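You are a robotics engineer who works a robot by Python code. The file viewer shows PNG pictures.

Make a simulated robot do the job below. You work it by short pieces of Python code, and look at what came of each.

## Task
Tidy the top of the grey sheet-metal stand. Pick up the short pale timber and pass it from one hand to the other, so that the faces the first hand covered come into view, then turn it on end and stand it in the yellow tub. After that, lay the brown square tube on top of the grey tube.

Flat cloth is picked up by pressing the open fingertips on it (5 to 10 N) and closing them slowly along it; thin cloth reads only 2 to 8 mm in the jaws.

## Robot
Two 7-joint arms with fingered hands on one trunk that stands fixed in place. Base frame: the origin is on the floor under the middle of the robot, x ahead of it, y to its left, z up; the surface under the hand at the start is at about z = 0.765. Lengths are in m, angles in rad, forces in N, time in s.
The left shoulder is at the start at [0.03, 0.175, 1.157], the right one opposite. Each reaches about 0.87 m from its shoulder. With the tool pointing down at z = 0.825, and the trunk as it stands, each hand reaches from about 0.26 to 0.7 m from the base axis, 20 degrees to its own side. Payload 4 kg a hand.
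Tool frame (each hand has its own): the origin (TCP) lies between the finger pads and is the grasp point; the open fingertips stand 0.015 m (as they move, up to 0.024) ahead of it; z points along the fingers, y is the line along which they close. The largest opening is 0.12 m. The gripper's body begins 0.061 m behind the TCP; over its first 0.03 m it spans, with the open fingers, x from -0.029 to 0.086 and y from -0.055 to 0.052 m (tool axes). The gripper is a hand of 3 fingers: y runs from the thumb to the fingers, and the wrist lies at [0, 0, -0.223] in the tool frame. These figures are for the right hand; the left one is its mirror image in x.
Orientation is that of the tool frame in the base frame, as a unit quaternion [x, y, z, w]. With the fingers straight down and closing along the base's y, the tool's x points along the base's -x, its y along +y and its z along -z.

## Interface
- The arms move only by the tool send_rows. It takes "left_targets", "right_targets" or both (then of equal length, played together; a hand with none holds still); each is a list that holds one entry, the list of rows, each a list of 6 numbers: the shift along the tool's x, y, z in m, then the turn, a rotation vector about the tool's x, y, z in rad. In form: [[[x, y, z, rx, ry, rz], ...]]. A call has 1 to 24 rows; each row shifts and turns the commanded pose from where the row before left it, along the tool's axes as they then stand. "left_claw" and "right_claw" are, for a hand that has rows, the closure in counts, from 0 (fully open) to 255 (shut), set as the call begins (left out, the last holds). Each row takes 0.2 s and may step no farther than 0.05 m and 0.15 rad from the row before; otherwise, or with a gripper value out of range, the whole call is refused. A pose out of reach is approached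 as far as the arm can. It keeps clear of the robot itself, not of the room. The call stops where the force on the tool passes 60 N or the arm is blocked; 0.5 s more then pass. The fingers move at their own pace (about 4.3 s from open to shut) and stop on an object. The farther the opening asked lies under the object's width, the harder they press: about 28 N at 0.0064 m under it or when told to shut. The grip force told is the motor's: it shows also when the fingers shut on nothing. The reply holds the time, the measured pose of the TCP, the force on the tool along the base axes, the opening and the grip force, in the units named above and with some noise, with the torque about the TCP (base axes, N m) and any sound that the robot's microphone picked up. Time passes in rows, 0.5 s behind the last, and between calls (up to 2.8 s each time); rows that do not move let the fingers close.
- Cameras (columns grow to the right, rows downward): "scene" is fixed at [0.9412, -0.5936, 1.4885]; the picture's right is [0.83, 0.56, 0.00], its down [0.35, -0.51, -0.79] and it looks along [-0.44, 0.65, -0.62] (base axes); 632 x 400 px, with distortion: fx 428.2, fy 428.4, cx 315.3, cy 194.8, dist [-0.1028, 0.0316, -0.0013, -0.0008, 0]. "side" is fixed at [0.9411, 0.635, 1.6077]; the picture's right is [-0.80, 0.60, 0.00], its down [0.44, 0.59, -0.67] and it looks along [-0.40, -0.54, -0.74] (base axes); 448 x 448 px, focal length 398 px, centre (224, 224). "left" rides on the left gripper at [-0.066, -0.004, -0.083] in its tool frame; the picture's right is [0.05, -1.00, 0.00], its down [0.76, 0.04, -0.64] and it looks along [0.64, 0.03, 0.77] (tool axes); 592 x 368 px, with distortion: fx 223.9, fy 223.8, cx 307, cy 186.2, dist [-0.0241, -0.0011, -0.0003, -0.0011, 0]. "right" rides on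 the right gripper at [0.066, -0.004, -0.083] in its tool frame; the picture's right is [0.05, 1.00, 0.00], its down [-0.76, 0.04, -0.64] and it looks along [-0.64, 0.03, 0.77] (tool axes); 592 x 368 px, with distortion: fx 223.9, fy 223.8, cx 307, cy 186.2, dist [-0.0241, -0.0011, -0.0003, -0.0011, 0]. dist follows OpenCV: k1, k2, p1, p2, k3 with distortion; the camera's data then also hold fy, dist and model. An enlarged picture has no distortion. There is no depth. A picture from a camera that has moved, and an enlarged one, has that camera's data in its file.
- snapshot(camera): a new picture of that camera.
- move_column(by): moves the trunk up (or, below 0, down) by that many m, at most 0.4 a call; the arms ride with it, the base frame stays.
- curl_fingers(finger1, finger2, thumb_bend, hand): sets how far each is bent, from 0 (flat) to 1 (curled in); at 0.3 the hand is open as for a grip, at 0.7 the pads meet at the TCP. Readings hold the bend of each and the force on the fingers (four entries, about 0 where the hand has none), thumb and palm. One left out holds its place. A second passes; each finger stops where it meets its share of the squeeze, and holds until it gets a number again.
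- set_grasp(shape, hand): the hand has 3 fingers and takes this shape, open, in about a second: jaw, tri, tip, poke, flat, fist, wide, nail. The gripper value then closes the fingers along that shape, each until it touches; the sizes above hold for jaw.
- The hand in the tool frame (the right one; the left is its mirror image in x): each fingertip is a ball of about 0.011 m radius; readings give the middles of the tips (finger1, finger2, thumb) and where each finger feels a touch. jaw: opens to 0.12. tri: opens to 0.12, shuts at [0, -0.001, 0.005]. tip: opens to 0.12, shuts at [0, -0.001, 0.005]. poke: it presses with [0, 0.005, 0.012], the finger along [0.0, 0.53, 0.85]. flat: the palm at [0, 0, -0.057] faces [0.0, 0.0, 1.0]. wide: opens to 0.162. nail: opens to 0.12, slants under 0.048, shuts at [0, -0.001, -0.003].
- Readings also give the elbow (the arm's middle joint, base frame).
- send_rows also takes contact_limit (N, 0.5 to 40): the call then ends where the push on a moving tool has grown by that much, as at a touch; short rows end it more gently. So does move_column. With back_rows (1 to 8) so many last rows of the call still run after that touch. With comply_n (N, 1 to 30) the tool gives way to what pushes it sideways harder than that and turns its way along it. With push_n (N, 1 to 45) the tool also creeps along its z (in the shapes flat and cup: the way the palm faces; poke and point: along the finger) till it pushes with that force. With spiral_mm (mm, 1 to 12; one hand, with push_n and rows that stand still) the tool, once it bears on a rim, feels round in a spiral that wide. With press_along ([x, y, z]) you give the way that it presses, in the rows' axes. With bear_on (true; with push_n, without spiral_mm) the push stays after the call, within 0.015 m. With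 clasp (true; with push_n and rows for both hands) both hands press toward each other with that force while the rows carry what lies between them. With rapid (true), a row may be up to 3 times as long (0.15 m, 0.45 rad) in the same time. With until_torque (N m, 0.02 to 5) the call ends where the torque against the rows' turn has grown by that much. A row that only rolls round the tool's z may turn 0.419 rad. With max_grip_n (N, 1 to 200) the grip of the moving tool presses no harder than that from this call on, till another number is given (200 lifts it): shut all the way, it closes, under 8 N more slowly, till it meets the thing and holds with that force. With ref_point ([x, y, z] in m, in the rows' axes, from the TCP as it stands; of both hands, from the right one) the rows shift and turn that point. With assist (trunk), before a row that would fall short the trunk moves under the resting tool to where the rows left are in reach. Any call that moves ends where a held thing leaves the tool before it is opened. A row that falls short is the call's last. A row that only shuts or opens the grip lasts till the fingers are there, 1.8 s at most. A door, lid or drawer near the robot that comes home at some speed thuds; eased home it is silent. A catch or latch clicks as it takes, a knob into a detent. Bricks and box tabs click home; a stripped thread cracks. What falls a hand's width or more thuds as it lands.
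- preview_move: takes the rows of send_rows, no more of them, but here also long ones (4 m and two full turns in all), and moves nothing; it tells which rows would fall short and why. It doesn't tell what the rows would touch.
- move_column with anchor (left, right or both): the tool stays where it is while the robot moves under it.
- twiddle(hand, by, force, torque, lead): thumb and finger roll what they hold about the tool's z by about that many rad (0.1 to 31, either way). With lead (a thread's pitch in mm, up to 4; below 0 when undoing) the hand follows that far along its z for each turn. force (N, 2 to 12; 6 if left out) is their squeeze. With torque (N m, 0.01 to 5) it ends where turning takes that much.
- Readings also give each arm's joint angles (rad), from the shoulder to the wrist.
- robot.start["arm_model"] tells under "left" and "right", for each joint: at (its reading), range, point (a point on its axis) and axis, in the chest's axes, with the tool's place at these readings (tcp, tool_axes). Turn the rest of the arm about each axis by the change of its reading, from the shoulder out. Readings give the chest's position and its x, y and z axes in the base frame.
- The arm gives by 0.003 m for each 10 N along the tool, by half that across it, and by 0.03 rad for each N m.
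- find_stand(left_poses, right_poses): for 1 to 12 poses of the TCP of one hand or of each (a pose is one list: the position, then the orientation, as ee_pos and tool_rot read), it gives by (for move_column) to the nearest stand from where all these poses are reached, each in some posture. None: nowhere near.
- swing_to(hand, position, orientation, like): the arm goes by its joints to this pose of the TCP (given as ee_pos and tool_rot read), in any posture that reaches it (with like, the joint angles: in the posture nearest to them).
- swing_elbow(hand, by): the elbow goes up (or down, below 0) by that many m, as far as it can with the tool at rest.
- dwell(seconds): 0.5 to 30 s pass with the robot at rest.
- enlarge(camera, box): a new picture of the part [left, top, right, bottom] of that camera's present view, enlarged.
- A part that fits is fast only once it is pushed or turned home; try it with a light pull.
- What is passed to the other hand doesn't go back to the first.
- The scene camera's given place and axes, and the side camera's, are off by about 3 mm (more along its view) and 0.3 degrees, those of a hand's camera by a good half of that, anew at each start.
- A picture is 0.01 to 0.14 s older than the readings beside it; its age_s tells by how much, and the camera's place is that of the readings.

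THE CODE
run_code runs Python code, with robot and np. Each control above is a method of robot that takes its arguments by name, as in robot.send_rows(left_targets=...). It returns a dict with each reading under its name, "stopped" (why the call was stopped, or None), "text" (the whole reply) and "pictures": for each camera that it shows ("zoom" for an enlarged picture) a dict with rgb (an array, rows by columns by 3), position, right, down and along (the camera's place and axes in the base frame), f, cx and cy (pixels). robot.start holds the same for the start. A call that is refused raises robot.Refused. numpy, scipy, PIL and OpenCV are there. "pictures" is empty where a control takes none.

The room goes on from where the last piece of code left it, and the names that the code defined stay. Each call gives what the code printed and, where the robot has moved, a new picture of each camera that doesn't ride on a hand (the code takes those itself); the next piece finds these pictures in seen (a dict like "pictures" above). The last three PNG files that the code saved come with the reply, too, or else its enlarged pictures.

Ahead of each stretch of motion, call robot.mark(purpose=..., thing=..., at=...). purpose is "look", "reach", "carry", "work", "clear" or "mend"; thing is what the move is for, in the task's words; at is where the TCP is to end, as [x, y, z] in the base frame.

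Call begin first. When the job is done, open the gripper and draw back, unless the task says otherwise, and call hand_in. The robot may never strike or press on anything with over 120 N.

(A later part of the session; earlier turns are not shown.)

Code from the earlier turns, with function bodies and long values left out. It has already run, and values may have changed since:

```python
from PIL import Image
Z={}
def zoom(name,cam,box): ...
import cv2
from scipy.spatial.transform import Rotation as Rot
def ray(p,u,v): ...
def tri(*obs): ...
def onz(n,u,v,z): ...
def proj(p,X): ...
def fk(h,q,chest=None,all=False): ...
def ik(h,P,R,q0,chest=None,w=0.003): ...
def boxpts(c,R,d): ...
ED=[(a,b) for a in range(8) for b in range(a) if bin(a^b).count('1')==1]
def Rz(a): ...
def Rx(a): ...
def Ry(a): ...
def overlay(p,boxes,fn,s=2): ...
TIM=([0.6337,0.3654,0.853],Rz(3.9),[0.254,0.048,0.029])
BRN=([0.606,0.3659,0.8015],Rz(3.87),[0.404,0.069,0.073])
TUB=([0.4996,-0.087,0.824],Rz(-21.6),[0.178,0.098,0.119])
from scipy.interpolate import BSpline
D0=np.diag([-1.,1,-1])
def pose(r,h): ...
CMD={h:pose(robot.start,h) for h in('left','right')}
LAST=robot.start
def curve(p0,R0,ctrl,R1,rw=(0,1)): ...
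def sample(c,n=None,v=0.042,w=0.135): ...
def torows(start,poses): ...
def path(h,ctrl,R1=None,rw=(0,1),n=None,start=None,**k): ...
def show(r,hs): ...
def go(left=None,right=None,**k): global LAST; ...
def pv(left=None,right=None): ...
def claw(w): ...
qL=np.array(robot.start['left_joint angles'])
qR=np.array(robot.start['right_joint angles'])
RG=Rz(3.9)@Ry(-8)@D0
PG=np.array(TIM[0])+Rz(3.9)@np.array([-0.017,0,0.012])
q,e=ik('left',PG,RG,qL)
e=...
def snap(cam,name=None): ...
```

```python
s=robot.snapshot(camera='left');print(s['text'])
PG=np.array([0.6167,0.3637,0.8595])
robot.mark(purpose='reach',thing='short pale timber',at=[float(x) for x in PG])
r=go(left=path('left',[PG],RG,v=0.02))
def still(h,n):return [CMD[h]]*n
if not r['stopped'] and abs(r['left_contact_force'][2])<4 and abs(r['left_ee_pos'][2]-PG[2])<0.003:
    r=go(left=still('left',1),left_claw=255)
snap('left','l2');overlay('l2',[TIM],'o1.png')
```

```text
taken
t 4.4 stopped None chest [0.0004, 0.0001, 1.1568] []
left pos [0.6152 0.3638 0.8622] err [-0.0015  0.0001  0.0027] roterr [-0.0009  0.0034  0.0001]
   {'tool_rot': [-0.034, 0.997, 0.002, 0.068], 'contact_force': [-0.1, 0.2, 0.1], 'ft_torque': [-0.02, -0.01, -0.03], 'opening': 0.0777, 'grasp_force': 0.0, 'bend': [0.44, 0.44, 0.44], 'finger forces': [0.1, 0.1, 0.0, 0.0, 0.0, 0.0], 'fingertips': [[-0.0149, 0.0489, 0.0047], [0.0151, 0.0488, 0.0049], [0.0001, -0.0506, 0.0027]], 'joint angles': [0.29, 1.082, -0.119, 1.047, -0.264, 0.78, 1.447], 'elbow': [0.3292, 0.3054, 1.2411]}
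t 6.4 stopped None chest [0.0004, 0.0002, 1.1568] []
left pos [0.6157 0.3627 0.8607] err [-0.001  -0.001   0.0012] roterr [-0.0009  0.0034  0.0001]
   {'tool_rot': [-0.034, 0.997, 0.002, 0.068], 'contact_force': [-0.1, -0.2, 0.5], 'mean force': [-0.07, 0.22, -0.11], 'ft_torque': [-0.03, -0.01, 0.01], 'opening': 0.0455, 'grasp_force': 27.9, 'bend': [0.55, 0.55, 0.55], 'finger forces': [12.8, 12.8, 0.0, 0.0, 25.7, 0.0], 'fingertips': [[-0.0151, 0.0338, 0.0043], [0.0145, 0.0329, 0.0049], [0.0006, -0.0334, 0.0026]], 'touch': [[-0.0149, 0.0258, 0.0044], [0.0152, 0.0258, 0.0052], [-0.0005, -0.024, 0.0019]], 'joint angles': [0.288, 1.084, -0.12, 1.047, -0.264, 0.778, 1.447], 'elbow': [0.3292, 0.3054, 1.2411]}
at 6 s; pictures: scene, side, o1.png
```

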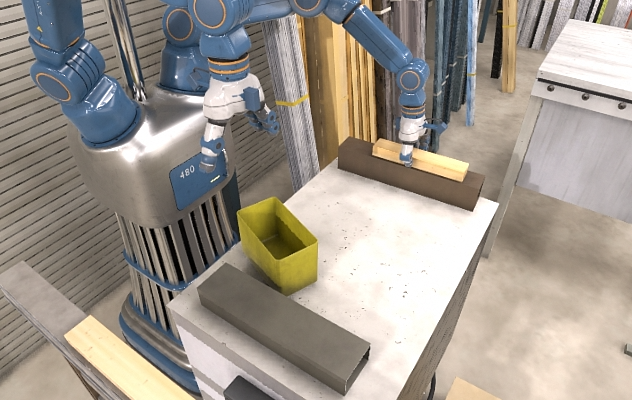

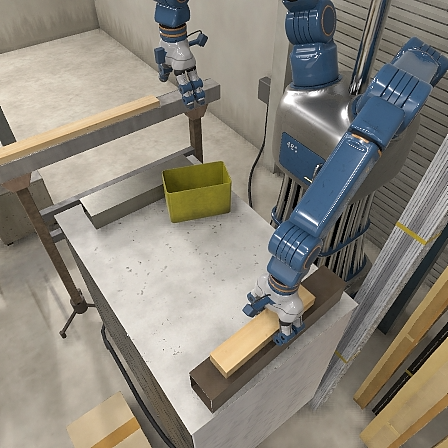

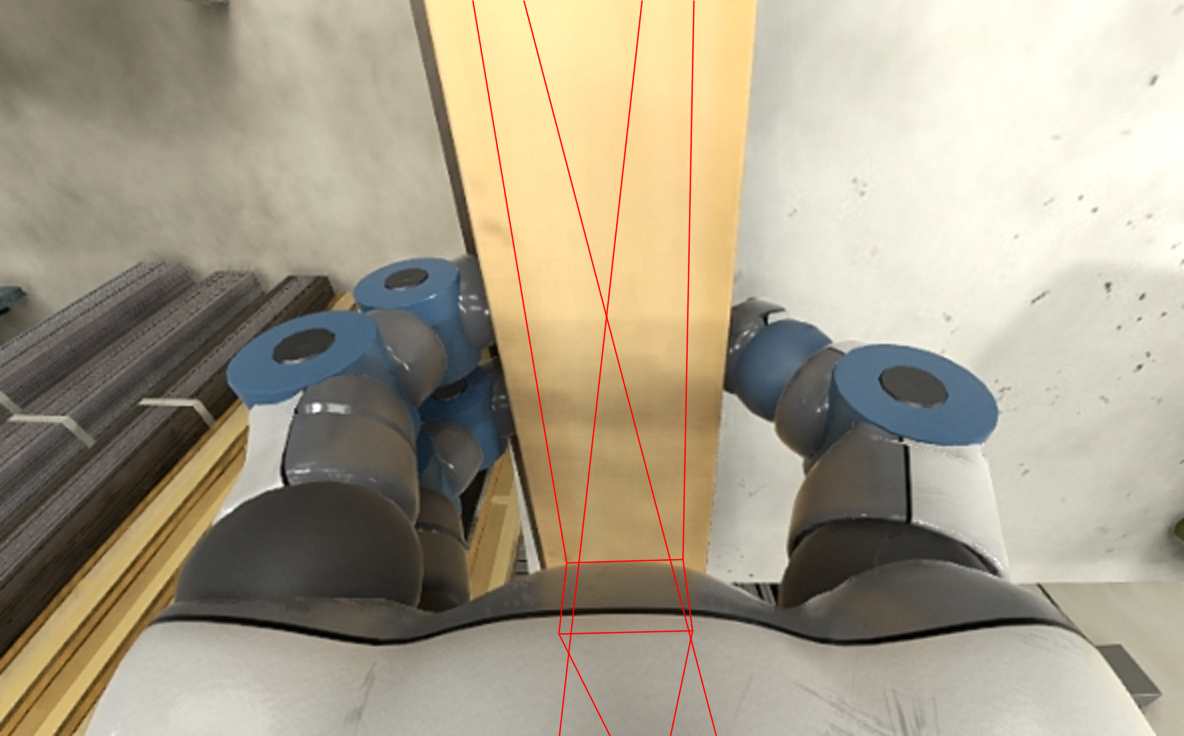

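```python
def overlay(p,boxes,fn,s=2):
    p=Z[p] if isinstance(p,str) else p
    im=cv2.resize(p['rgb'],None,fx=s,fy=s,interpolation=cv2.INTER_CUBIC)
    for b in boxes:
        B=boxpts(*b)
        for a,c in ED:
            X=B[a]+np.linspace(0,1,30)[:,None]*(B[c]-B[a]);d=X-p['position']
            X=X[(d@p['along'])/np.linalg.norm(d,axis=1)>0.45]
            if len(X)<2: continue
            uv=(proj(p,X)+0.5)*s-0.5
            cv2.polylines(im,[np.round(uv*16).astype(np.int32)],False,(255,0,0),1,cv2.LINE_AA,4)
    Image.fromarray(im).save(fn)
TD=[0.254,0.050,0.029]
pl,Rl=pose(LAST,'left')
TinL=(Rl.T@(np.array([0.6337,0.3648,0.853])-pl),Rl.T@Rz(3.9))
RT=Rz(-90)@Ry(-10);PR=np.array([0.48,-0.04,1.13]);CT=PR-RT@np.array([0.087,0,0])
RL=RT@TinL[1].T;PL=CT-RL@TinL[0]
RR=RT@Rz(90)@Rx(90)@D0;pre=PR-RR[:,2]*0.095
pL=path('left',[PG+[0,0,0.17],[0.54,0.24,1.10],PL],RL,rw=(0.15,1),n=20)
pR=path('right',[[0.49,-0.165,1.135],pre],RR,n=20)
for (a,A),(b,B) in list(zip(pL,pR))[10:]:
    end=a+A@(TinL[0]+TinL[1]@np.array([0.127,0,0]));print(B.T@(end-b))
print(np.abs(np.linalg.norm(np.array(torows(CMD['left'],pL)).reshape(-1,2,3),axis=2)).max(0))
x=pv(pL,pR)
if 'short' not in x['text']:
    robot.mark(purpose='carry',thing='short pale timber',at=[float(v) for v in PL])
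    r=go(pL,pR,right_claw=claw(0.07))
    def timL(r):
        p,R=pose(r,'left');return (p+R@TinL[0],R@TinL[1],TD)
    snap('right','r2');overlay('r2',[timL(r)],'o1.png')
```

```text
[-0.177   0.1876  0.2536]
[-0.1579  0.151   0.2391]
[-0.1378  0.1178  0.2214]
[-0.1168  0.0882  0.2008]
[-0.0948  0.0625  0.1775]
[-0.0718  0.0406  0.1515]
[-0.0475  0.0228  0.1222]
[-0.0221  0.009   0.0889]
[-0.0069  0.0025  0.0663]
[ 0.    -0.     0.055]
[0.0336 0.108 ]
every row is in reach
left fingertips at the last pose, as now bent (base frame): [[0.513, 0.048, 1.121], [0.512, 0.077, 1.111], [0.446, 0.063, 1.119]]
right fingertips at the last pose, as now bent (base frame): [[0.464, -0.116, 1.214], [0.494, -0.116, 1.214], [0.479, -0.143, 1.075]]
t 10.9 stopped None chest [0.0008, -0.0004, 1.1575] []
left pos [0.4796 0.0641 1.1228] err [ 0.0005 -0.0007  0.0035] roterr [0.0025 0.0014 0.004 ]
   {'tool_rot': [0.697, 0.7, -0.109, 0.108], 'contact_force': [-0.4, -0.2, -0.8], 'ft_torque': [0.05, -0.01, 0.0], 'opening': 0.0455, 'grasp_force': 28.6, 'bend': [0.55, 0.55, 0.55], 'finger forces': [13.1, 13.2, 0.0, 0.1, 26.2, 0.1], 'fingertips': [[-0.0151, 0.0338, 0.0043], [0.0145, 0.0329, 0.0049], [0.0006, -0.0334, 0.0026]], 'touch': [[-0.0149, 0.0259, 0.0048], [0.0154, 0.0264, 0.004], [-0.0002, -0.0238, 0.0025]], 'joint angles': [0.105, 0.494, 0.443, 1.662, -0.281, 1.056, 0.438], 'elbow': [0.2163, 0.2736, 1.4175]}
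right pos [ 0.48   -0.1333  1.1456] err [ 0.      0.0003 -0.0009] roterr [ 0.0004  0.     -0.    ]
   {'tool_rot': [0.0, 0.766, 0.643, 0.0], 'contact_force': [-0.6, 0.6, 0.5], 'ft_torque': [-0.01, -0.01, -0.04], 'opening': 0.0702, 'grasp_force': 0.0, 'bend': [0.47, 0.47, 0.47], 'finger forces': [0.0, 0.0, 0.2, 0.0, 0.0, 0.0], 'fingertips': [[0.0151, 0.0459, 0.0043], [-0.0145, 0.0468, 0.0052], [-0.0001, -0.0471, 0.0029]], 'joint angles': [0.51, 0.609, 0.239, 1.669, 0.866, 1.386, -2.26], 'elbow': [0.2238, -0.3556, 1.3617]}
at 11 s; pictures: scene, side, o1.png
```

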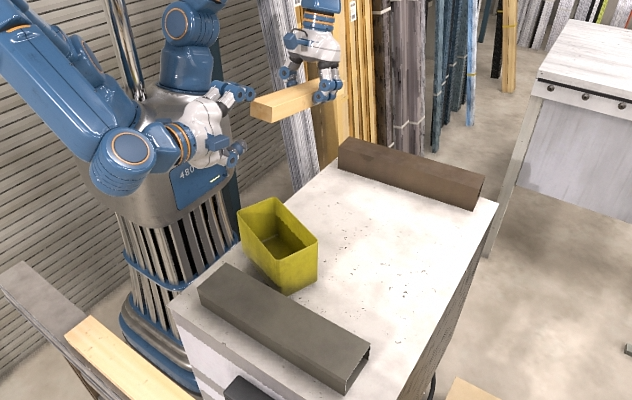

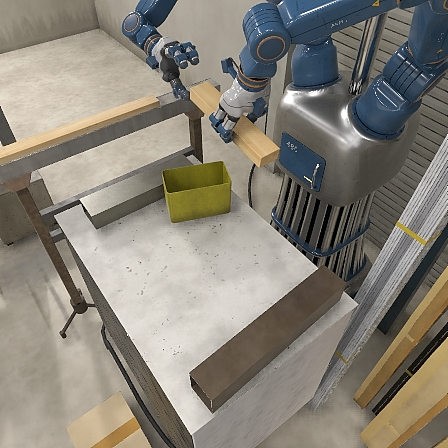

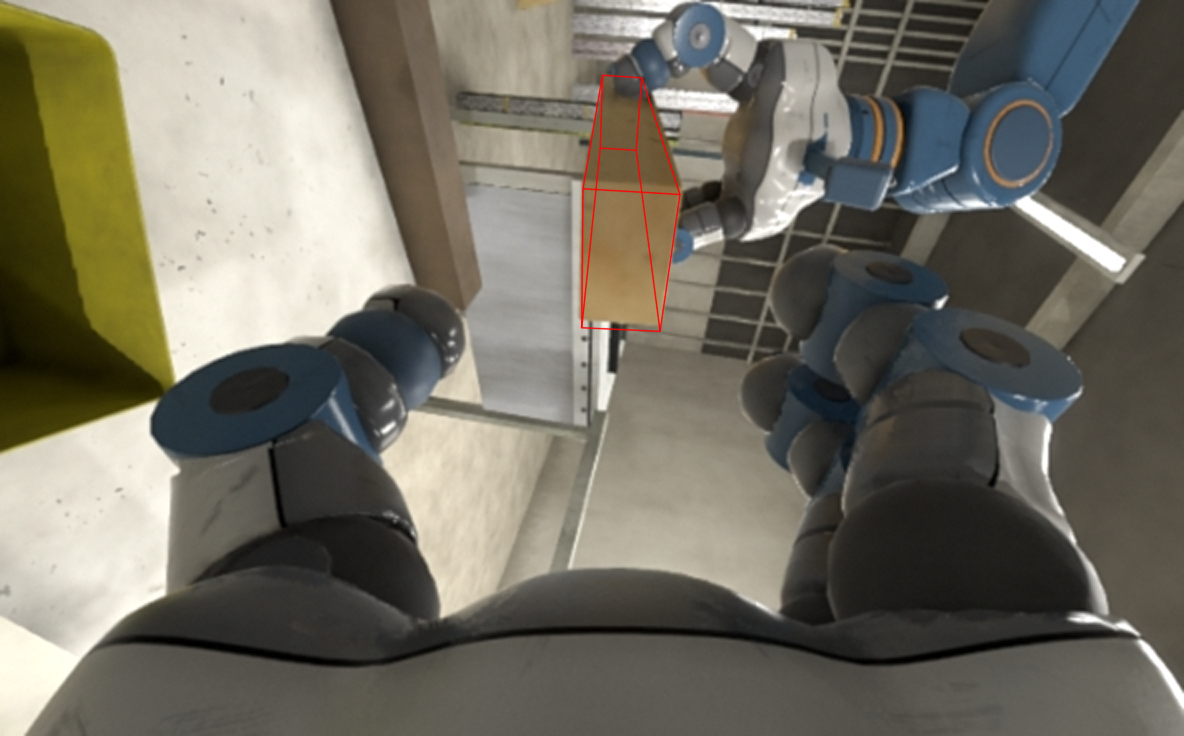

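```python
T=timL(LAST);pr,Rr=pose(LAST,'right')
print(T, Rr.T@(T[0]+T[1]@np.array([0.087,0,0])-pr))
zoom('a','scene',[205,45,365,155]);overlay('a',[T],'a.png')
zoom('b','side',[150,40,290,180]);overlay('b',[T],'b.png')
PR2=T[0]+T[1]@np.array([0.087,0,0])
x=pv(right=path('right',[PR2],RR,v=0.025))
```

```text
(array([0.4805, 0.045 , 1.1183]), array([[ 0.0042,  1.    ,  0.0007],
       [-0.9852,  0.004 ,  0.1712],
       [ 0.1712, -0.0014,  0.9852]]), [0.254, 0.05, 0.029]) [-0.0009  0.0038  0.0933]
a (396, 632, 3) {'position': array([ 0.9412, -0.5936,  1.4885]), 'right': array([0.8285, 0.56  , 0.    ]), 'down': array([ 0.3453, -0.5109, -0.7872]), 'along': array([-0.4408,  0.6522, -0.6167]), 'f': 1506.8, 'cx': 424.6, 'cy': 535.7, 'age_s': 0.06}
b (448, 448, 3) {'position': array([0.9411, 0.635 , 1.6077]), 'right': array([-0.8026,  0.5965,  0.    ]), 'down': array([ 0.4402,  0.5923, -0.6749]), 'along': array([-0.4026, -0.5417, -0.7379]), 'f': 1275.3, 'cx': 236.8, 'cy': 588.8, 'age_s': 0.068}
every row is in reach
right fingertips at the last pose, as now bent (base frame): [[0.465, -0.027, 1.178], [0.495, -0.027, 1.178], [0.48, -0.045, 1.086]]
at 11 s; pictures: scene, side, a.png, b.png
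```

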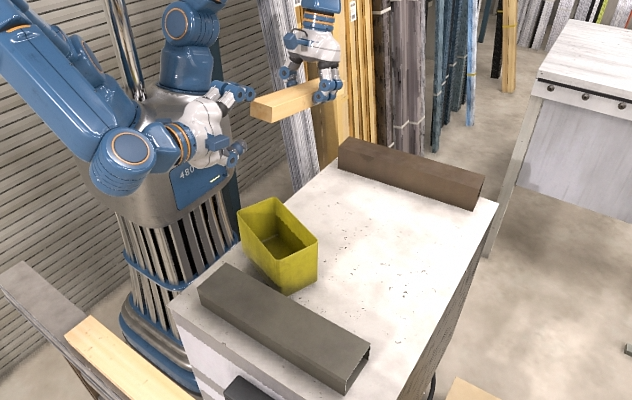

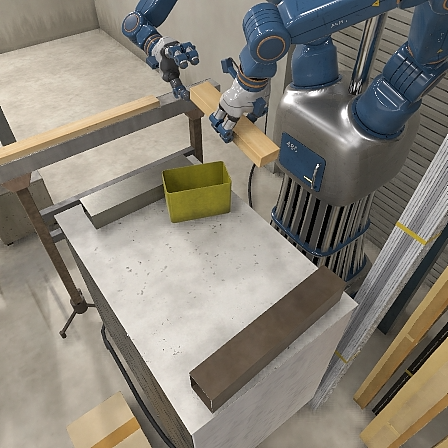

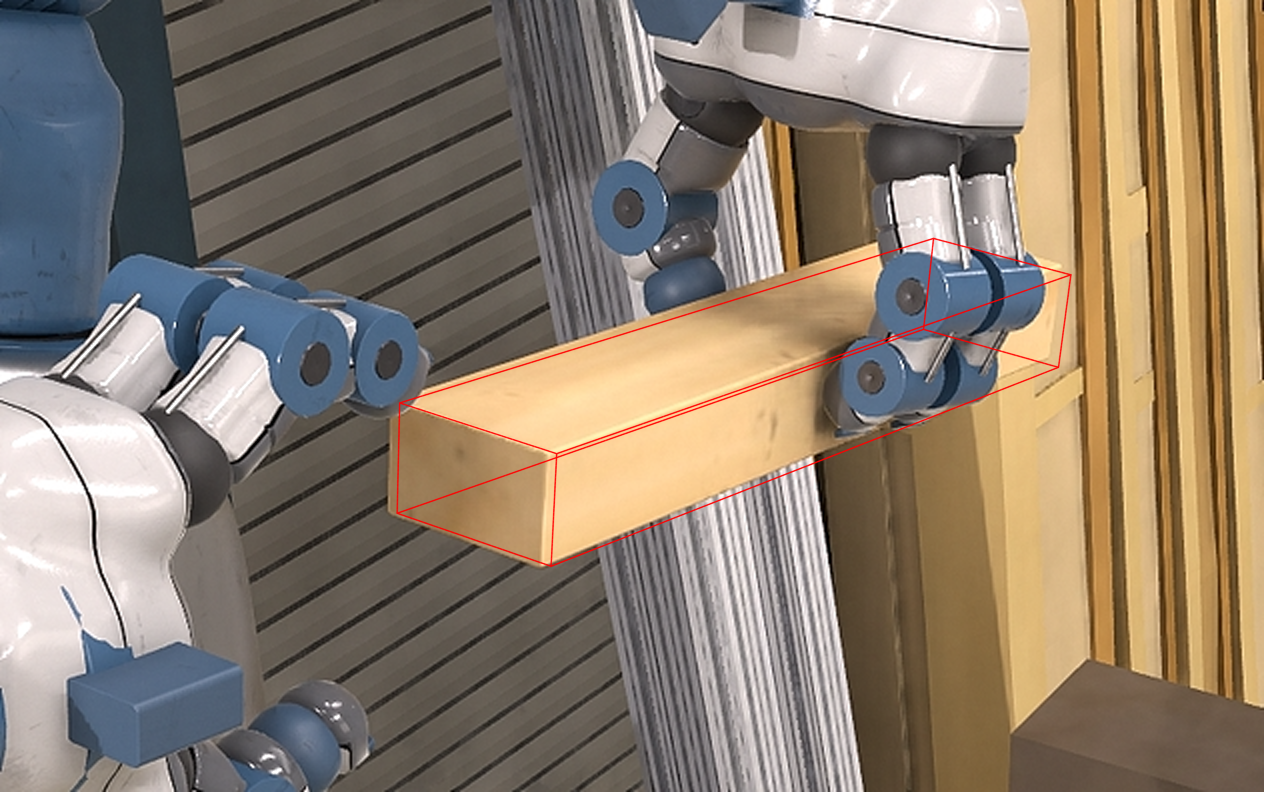

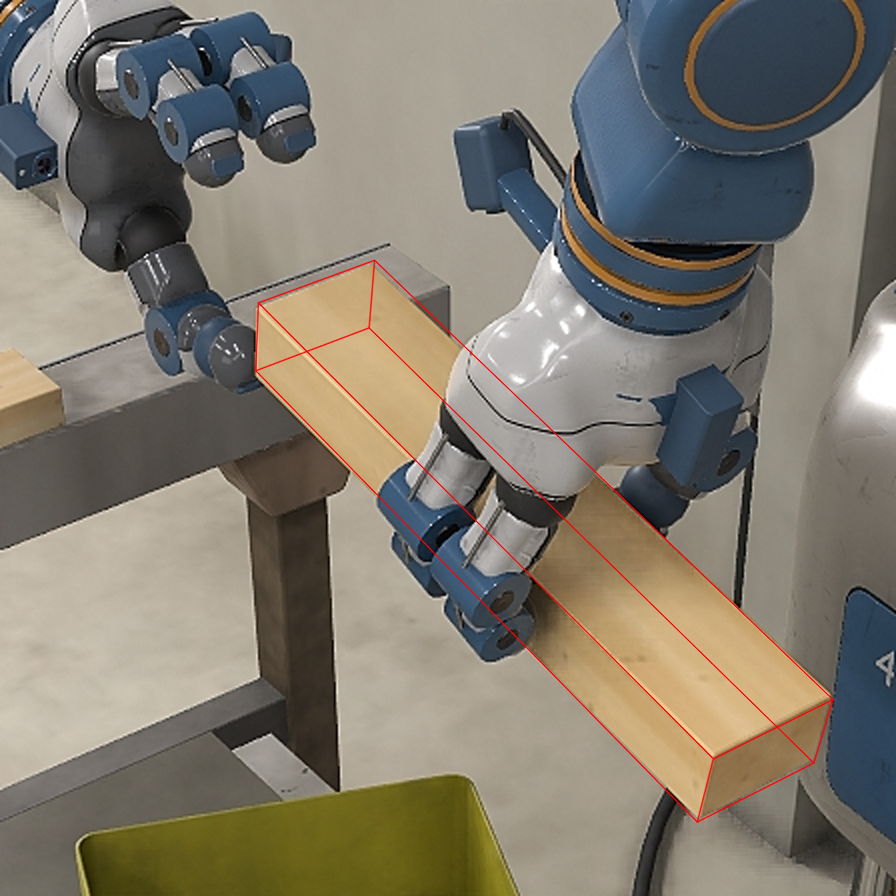

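```python
X,e=tri(('a',121,331.5),('b',10,80));print('box corner in tool',Rr.T@(X-pr),e)
PR2=PR2+np.array([-0.001,0,-0.0005])
robot.mark(purpose='reach',thing='short pale timber',at=[float(v) for v in PR2])
r=go(right=path('right',[PR2],RR,v=0.025),right_claw=claw(0.058))
if not r['stopped'] and np.linalg.norm(r['right_contact_force'])<3:
    r=go(right=still('right',1),right_claw=255)
show(r,['left'])
snap('right','r3');overlay('r3',[timL(r)],'o1.png')
zoom('a','scene',[205,45,365,155]);overlay('a',[],'a.png')
```

```text
box corner in tool [-0.0458  0.0044 -0.0749] [0.0015 0.0015]
t 12.6 stopped None chest [0.0002, 0.001, 1.1572] []
right pos [ 0.48   -0.041   1.1325] err [ 0.0001 -0.0002 -0.0002] roterr [-0.0024  0.     -0.    ]
   {'tool_rot': [0.0, 0.767, 0.642, 0.0], 'contact_force': [0.0, -0.3, -0.4], 'ft_torque': [0.0, 0.02, -0.03], 'opening': 0.0581, 'grasp_force': 0.1, 'bend': [0.51, 0.51, 0.51], 'finger forces': [0.0, 0.0, 0.0, 0.1, 0.0, 0.1], 'fingertips': [[0.0149, 0.0394, 0.004], [-0.0154, 0.0393, 0.004], [-0.0002, -0.0412, 0.0031]], 'joint angles': [0.374, 0.642, 0.276, 1.789, 0.972, 1.173, -2.318], 'elbow': [0.2467, -0.3299, 1.3633]}
t 14.8 stopped None chest [0.0002, 0.0012, 1.1572] []
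right pos [ 0.4791 -0.0419  1.1315] err [-0.0008 -0.0011 -0.0012] roterr [ 0.0004  0.     -0.    ]
   {'tool_rot': [0.0, 0.766, 0.643, 0.0], 'contact_force': [-1.0, 0.7, 1.1], 'mean force': [-0.03, 0.18, 0.17], 'ft_torque': [0.08, 0.02, 0.0], 'opening': 0.0277, 'grasp_force': 27.9, 'bend': [0.62, 0.62, 0.62], 'finger forces': [11.7, 11.7, 0.1, 0.0, 22.5, 0.1], 'fingertips': [[0.0149, 0.0241, 0.0037], [-0.014, 0.0239, 0.0036], [0.0, -0.0214, 0.0017]], 'touch': [[0.0146, 0.0164, 0.0037], [-0.0156, 0.0164, 0.0042], [-0.0001, -0.0148, 0.0013]], 'joint angles': [0.374, 0.644, 0.278, 1.789, 0.974, 1.173, -2.318], 'elbow': [0.2467, -0.3299, 1.3633]}
t 14.8 stopped None chest [0.0002, 0.0012, 1.1572] []
left pos [0.4792 0.0637 1.1223] err [ 0.0001 -0.0011  0.003 ] roterr [0.0025 0.0014 0.004 ]
   {'tool_rot': [0.697, 0.7, -0.109, 0.108], 'contact_force': [0.5, -1.0, -2.8], 'mean force': [0.1, -0.04, -2.11], 'ft_torque': [0.04, 0.0, 0.01], 'opening': 0.0453, 'grasp_force': 27.9, 'bend': [0.55, 0.55, 0.55], 'finger forces': [13.0, 13.3, 0.0, 0.1, 26.2, 0.1], 'fingertips': [[-0.0153, 0.033, 0.0051], [0.0152, 0.0335, 0.004], [0.0006, -0.0334, 0.0026]], 'touch': [[-0.0156, 0.0264, 0.0046], [0.015, 0.026, 0.0042], [-0.0002, -0.0238, 0.0027]], 'joint angles': [0.105, 0.494, 0.443, 1.663, -0.281, 1.054, 0.44], 'elbow': [0.2163, 0.2736, 1.4175]}
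a (396, 632, 3) {'position': array([ 0.9412, -0.5936,  1.4885]), 'right': array([0.8285, 0.56  , 0.    ]), 'down': array([ 0.3453, -0.5109, -0.7872]), 'along': array([-0.4408,  0.6522, -0.6167]), 'f': 1506.8, 'cx': 424.6, 'cy': 535.7, 'age_s': 0.068}
at 15 s; pictures: scene, side, o1.png, a.png
```

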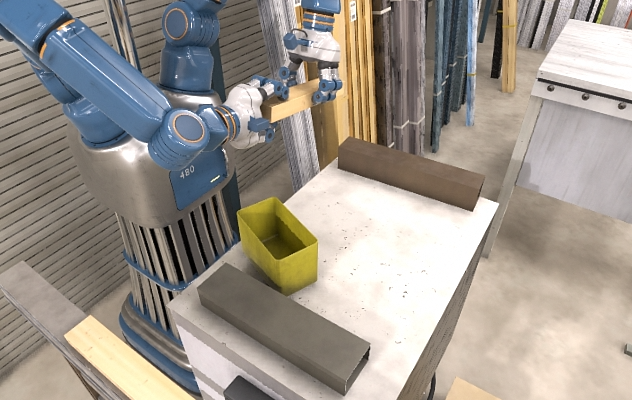

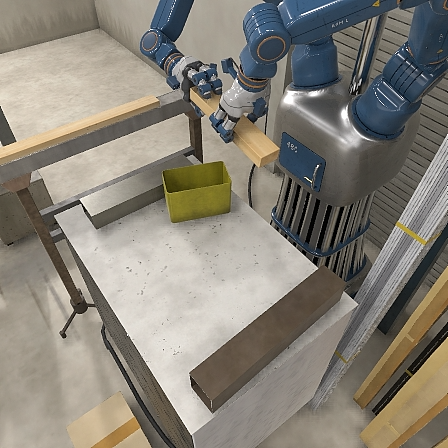

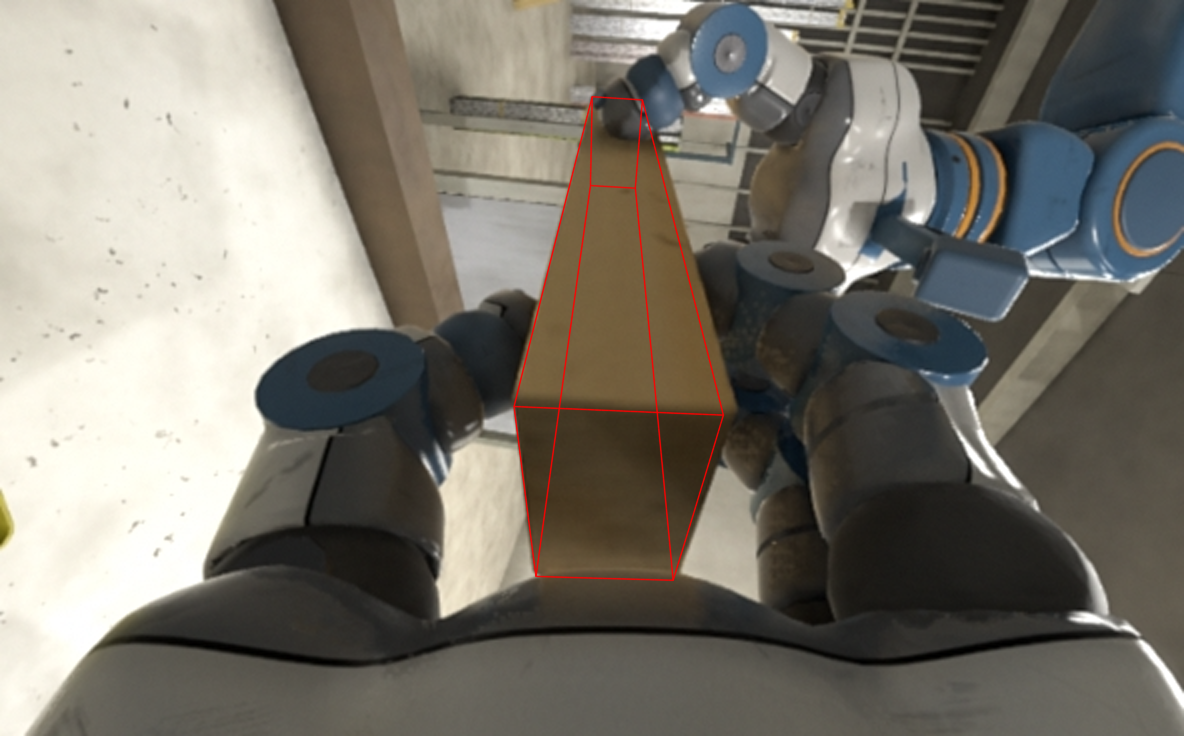

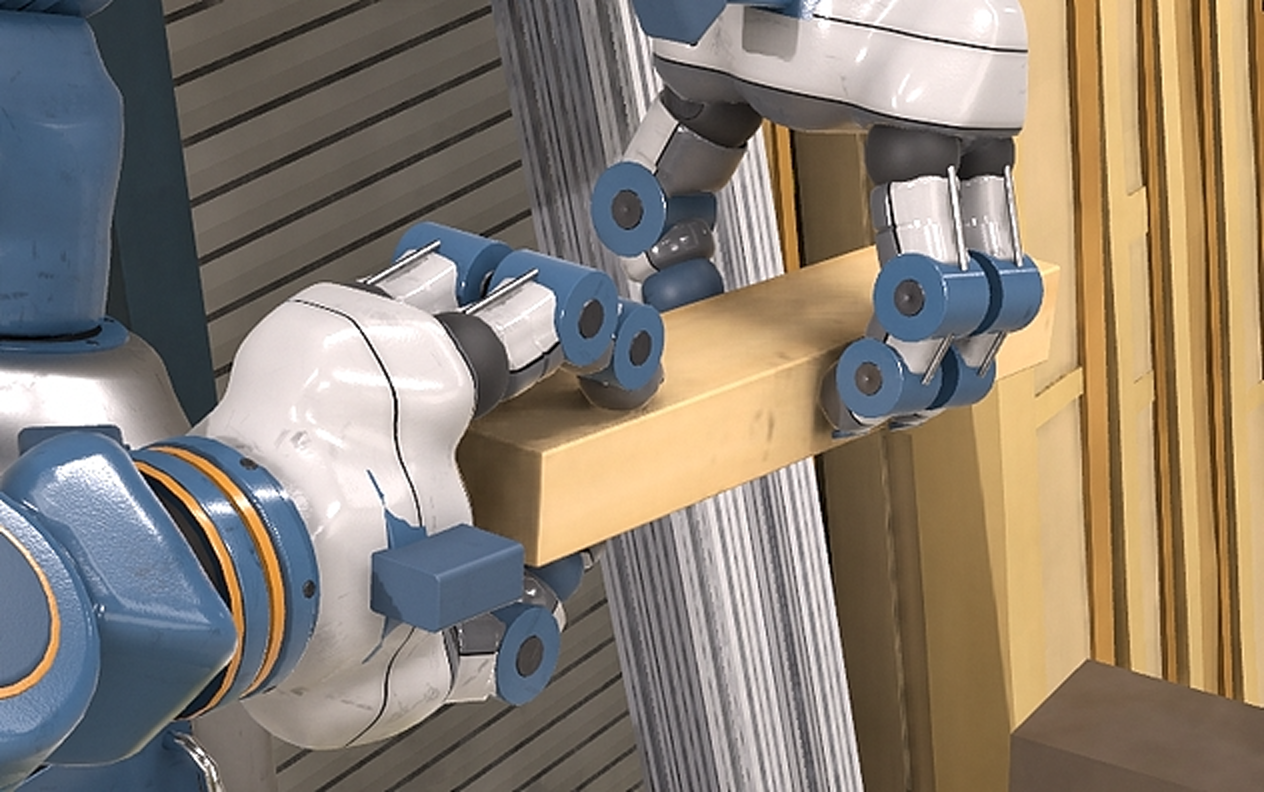

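```python
RB=Rz(3.87)@Ry(-32)@D0
HOV=np.array([0.56,0.345,1.07])
pl=CMD['left'][0]
pL=path('left',[pl+[0,0.025,0.075],[0.52,0.26,1.17],HOV],RB,rw=(0.2,1))
x=pv(pL)
robot.mark(purpose='clear',thing='short pale timber',at=[float(v) for v in HOV])
r=go(left=still('left',1),left_claw=claw(0.075))
show(r,['right'])
if not r['stopped'] and abs(r['right_opening']-0.0277)<0.003 and r['right_finger forces'][4]>15 and 'short' not in x['text']:
    r=go(left=pL,left_claw=claw(0.108))
    show(r,['right'])
TinR=(np.array([0,0.0008,0.087]),RR.T@RT)
TD=[0.254,0.050,0.030]
def timR(r):
    p,R=pose(r,'right');return (p+R@TinR[0],R@TinR[1],TD)
snap('right','r4');overlay('r4',[timR(r)],'o1.png')
zoom('a','scene',[205,45,365,155]);overlay('a',[timR(r)],'a.png')
zoom('b','side',[160,50,300,190]);overlay('b',[timR(r)],'b.png')
```

```text
every row is in reach
left fingertips at the last pose, as now bent (base frame): [[0.573, 0.378, 1.075], [0.547, 0.376, 1.06], [0.563, 0.311, 1.07]]
t 16.2 stopped None chest [0.0002, 0.0012, 1.1572] []
left pos [0.4793 0.0646 1.1229] err [ 0.0002 -0.0002  0.0036] roterr [-0.0003  0.0014  0.004 ]
   {'tool_rot': [0.697, 0.7, -0.11, 0.109], 'contact_force': [-0.4, 1.0, 0.1], 'mean force': [-0.04, -0.59, -0.75], 'ft_torque': [0.01, -0.02, -0.01], 'opening': 0.0738, 'grasp_force': 0.1, 'bend': [0.45, 0.45, 0.46], 'finger forces': [0.0, 0.0, 0.0, 0.0, 0.1, 0.1], 'fingertips': [[-0.0157, 0.0475, 0.0048], [0.0147, 0.0464, 0.0052], [0.0003, -0.049, 0.0027]], 'joint angles': [0.108, 0.492, 0.443, 1.663, -0.279, 1.056, 0.436], 'elbow': [0.2164, 0.2735, 1.4195]}
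t 16.2 stopped None chest [0.0002, 0.0012, 1.1572] []
right pos [ 0.4787 -0.0409  1.1321] err [-0.0012 -0.0001 -0.0006] roterr [-0.0068  0.     -0.    ]
   {'tool_rot': [0.0, 0.768, 0.64, 0.0], 'contact_force': [0.5, 0.0, 0.0], 'mean force': [-0.21, 0.6, 0.25], 'ft_torque': [-0.16, 0.01, 0.0], 'opening': 0.0278, 'grasp_force': 28.0, 'bend': [0.61, 0.61, 0.61], 'finger forces': [12.7, 12.4, 0.1, 0.0, 27.3, 0.0], 'fingertips': [[0.0143, 0.0236, 0.0052], [-0.014, 0.0239, 0.0036], [0.0001, -0.0217, 0.0017]], 'touch': [[0.0152, 0.017, 0.0043], [-0.0159, 0.0162, 0.004], [-0.0002, -0.013, 0.0013]], 'joint angles': [0.372, 0.641, 0.274, 1.789, 0.969, 1.171, -2.314], 'elbow': [0.244, -0.325, 1.3615]}
t 19.9 stopped None chest [0.0003, 0.0014, 1.1571] []
left pos [0.5602 0.3441 1.0708] err [ 0.0002 -0.0009  0.0008] roterr [-0.0055 -0.001  -0.0046]
   {'tool_rot': [-0.031, 0.961, 0.006, 0.276], 'contact_force': [0.1, -0.5, 0.5], 'ft_torque': [0.0, 0.06, 0.03], 'opening': 0.1084, 'grasp_force': 0.0, 'bend': [0.34, 0.34, 0.34], 'finger forces': [0.1, 0.0, 0.0, 0.0, 0.0, 0.0], 'fingertips': [[-0.0152, 0.0641, 0.0051], [0.0151, 0.0635, 0.0043], [0.0004, -0.0655, 0.003]], 'joint angles': [0.216, 0.374, -0.075, 1.799, -0.403, 0.347, 1.593], 'elbow': [0.1808, 0.3096, 1.4227]}
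t 19.9 stopped None chest [0.0003, 0.0014, 1.1571] []
right pos [ 0.4788 -0.0406  1.1322] err [-0.0011  0.0002 -0.0005] roterr [-0.0068  0.     -0.    ]
   {'tool_rot': [0.0, 0.768, 0.64, 0.0], 'contact_force': [0.3, -0.1, 0.0], 'ft_torque': [-0.19, 0.02, 0.03], 'opening': 0.0268, 'grasp_force': 27.8, 'bend': [0.61, 0.62, 0.62], 'finger forces': [11.8, 11.1, 0.0, 0.0, 24.7, 0.0], 'fingertips': [[0.0143, 0.0236, 0.0052], [-0.014, 0.0239, 0.0036], [-0.0002, -0.0225, 0.0021]], 'touch': [[0.0149, 0.0163, 0.0041], [-0.0148, 0.016, 0.0038], [0.0005, -0.0142, 0.0018]], 'joint angles': [0.372, 0.641, 0.276, 1.789, 0.969, 1.171, -2.314], 'elbow': [0.244, -0.325, 1.3615]}
a (396, 632, 3) {'position': array([ 0.9412, -0.5936,  1.4885]), 'right': array([0.8285, 0.56  , 0.    ]), 'down': array([ 0.3453, -0.5109, -0.7872]), 'along': array([-0.4408,  0.6522, -0.6167]), 'f': 1506.8, 'cx': 424.6, 'cy': 535.7, 'age_s': 0.04}
b (448, 448, 3) {'position': array([0.9411, 0.635 , 1.6077]), 'right': array([-0.8026,  0.5965,  0.    ]), 'down': array([ 0.4402,  0.5923, -0.6749]), 'along': array([-0.4026, -0.5417, -0.7379]), 'f': 1275.3, 'cx': 204.8, 'cy': 556.8, 'age_s': 0.048}
at 20 s; pictures: scene, side, o1.png, a.png, b.png
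```

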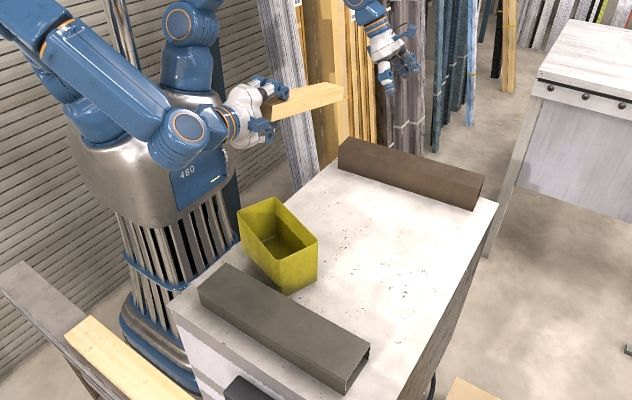

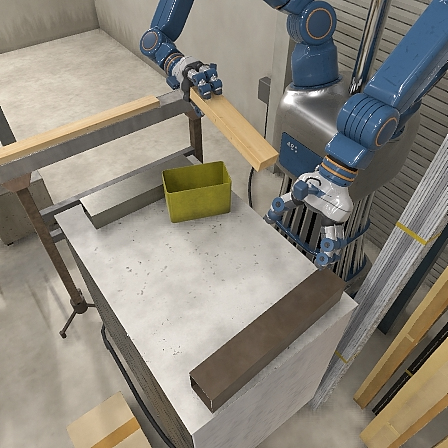

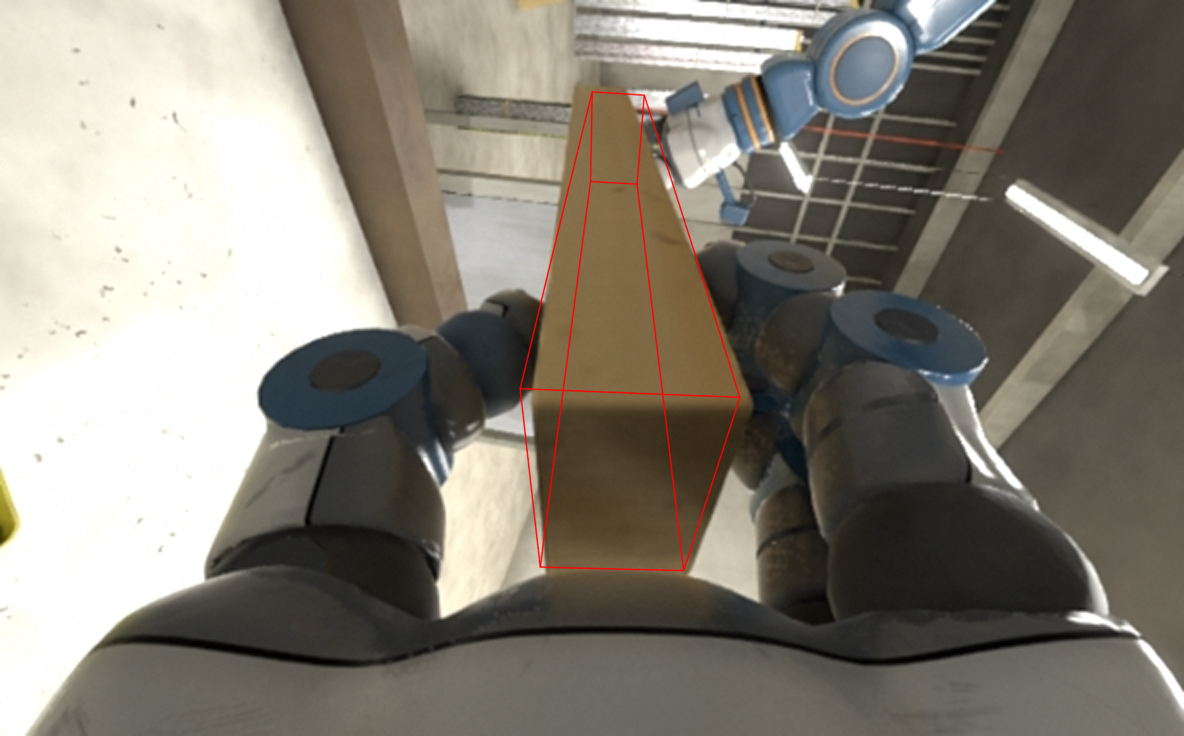

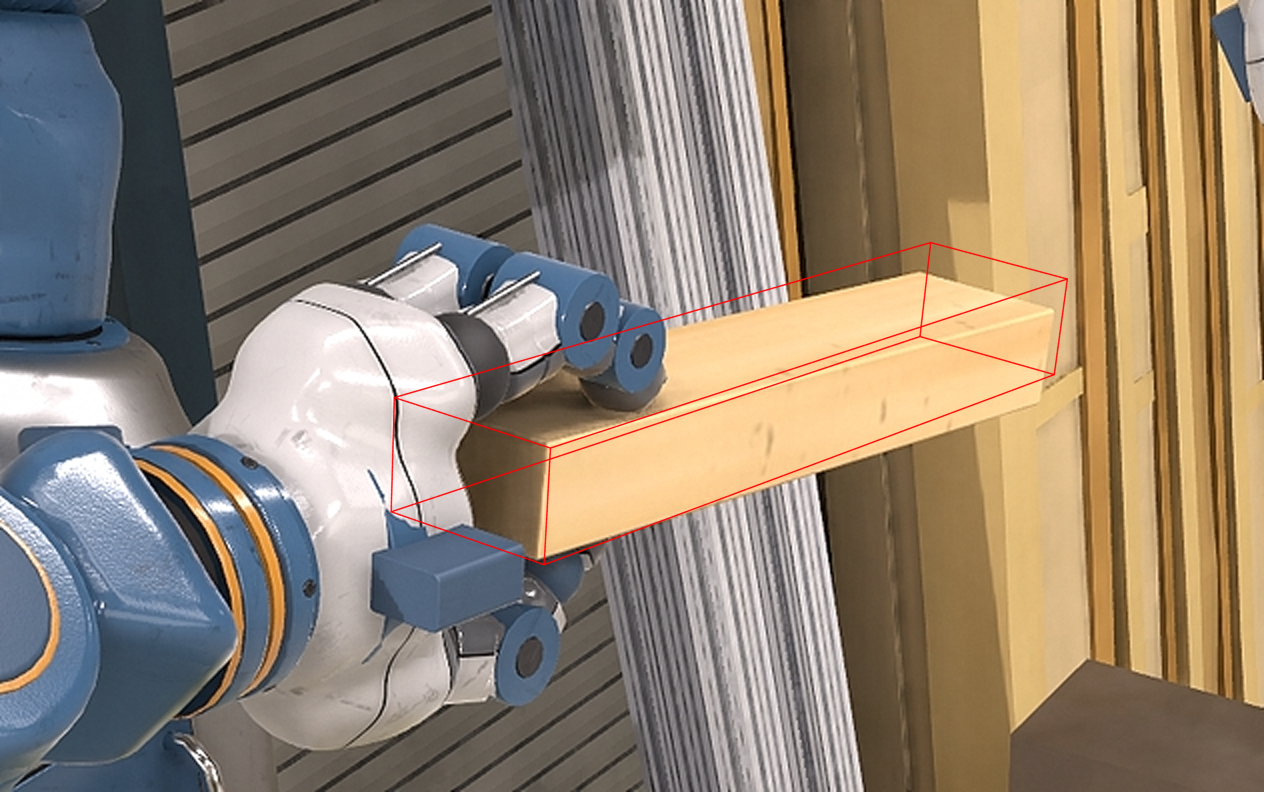

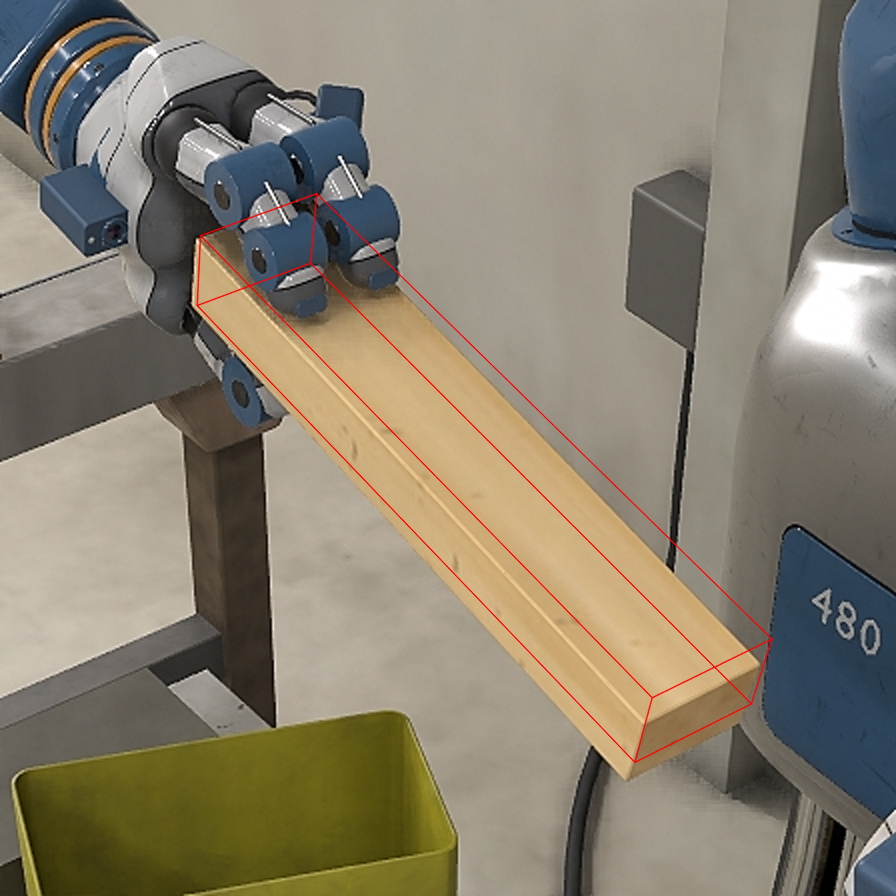

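```python
RV=Rz(-21.6)@D0@Rx(-2.0)
SP=np.array([0.501,-0.083])
PV=np.array([SP[0],SP[1],1.135])
pR=path('right',[PV],RV,w=0.11)
x=pv(right=pR);print(len(pR))
if 'short' not in x['text']:
    robot.mark(purpose='carry',thing='short pale timber',at=[0.501,-0.083,0.982])
    r=go(right=pR)
    TinR=(Rx(2)@np.array([0,0.0008,0.087]),Rx(2)@RR.T@RT)
    snap('right','r5');overlay('r5',[timR(r),TUB],'o1.png')
    zoom('a','scene',[190,100,370,300]);overlay('a',[timR(r)],'a.png',3)
    zoom('b','side',[130,85,270,225]);overlay('b',[timR(r)],'b.png')
```

```text
every row is in reach
right fingertips at the last pose, as now bent (base frame): [[0.495, -0.055, 1.131], [0.523, -0.066, 1.132], [0.492, -0.103, 1.132]]
15
t 23.1 stopped None chest [0.0, 0.0012, 1.1571] []
right pos [ 0.5023 -0.0831  1.1353] err [ 0.0013 -0.0001  0.0003] roterr [-0.0021  0.0009  0.0006]
   {'tool_rot': [0.187, 0.982, 0.016, 0.003], 'contact_force': [0.1, 1.0, -0.1], 'ft_torque': [-0.01, 0.0, -0.05], 'opening': 0.0261, 'grasp_force': 28.3, 'bend': [0.62, 0.62, 0.62], 'finger forces': [11.8, 11.0, 0.0, 0.0, 22.9, 0.0], 'fingertips': [[0.0151, 0.0229, 0.0042], [-0.0153, 0.0224, 0.0039], [-0.0002, -0.023, 0.0031]], 'touch': [[0.015, 0.0157, 0.004], [-0.0153, 0.0143, 0.0042], [-0.0003, -0.015, 0.0034]], 'joint angles': [-0.466, 0.548, -0.232, 1.506, -0.206, 1.178, -0.846], 'elbow': [0.2171, -0.1846, 1.4355]}
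a (396, 632, 3) {'position': array([ 0.9412, -0.5936,  1.4885]), 'right': array([0.8285, 0.56  , 0.    ]), 'down': array([ 0.3453, -0.5109, -0.7872]), 'along': array([-0.4408,  0.6522, -0.6167]), 'f': 836.0, 'cx': 386.1, 'cy': 187.2, 'age_s': 0.1}
b (448, 448, 3) {'position': array([0.9411, 0.635 , 1.6077]), 'right': array([-0.8026,  0.5965,  0.    ]), 'down': array([ 0.4402,  0.5923, -0.6749]), 'along': array([-0.4026, -0.5417, -0.7379]), 'f': 1275.3, 'cx': 300.8, 'cy': 444.8, 'age_s': 0.042}
at 23 s; pictures: scene, side, o1.png, a.png, b.png
```

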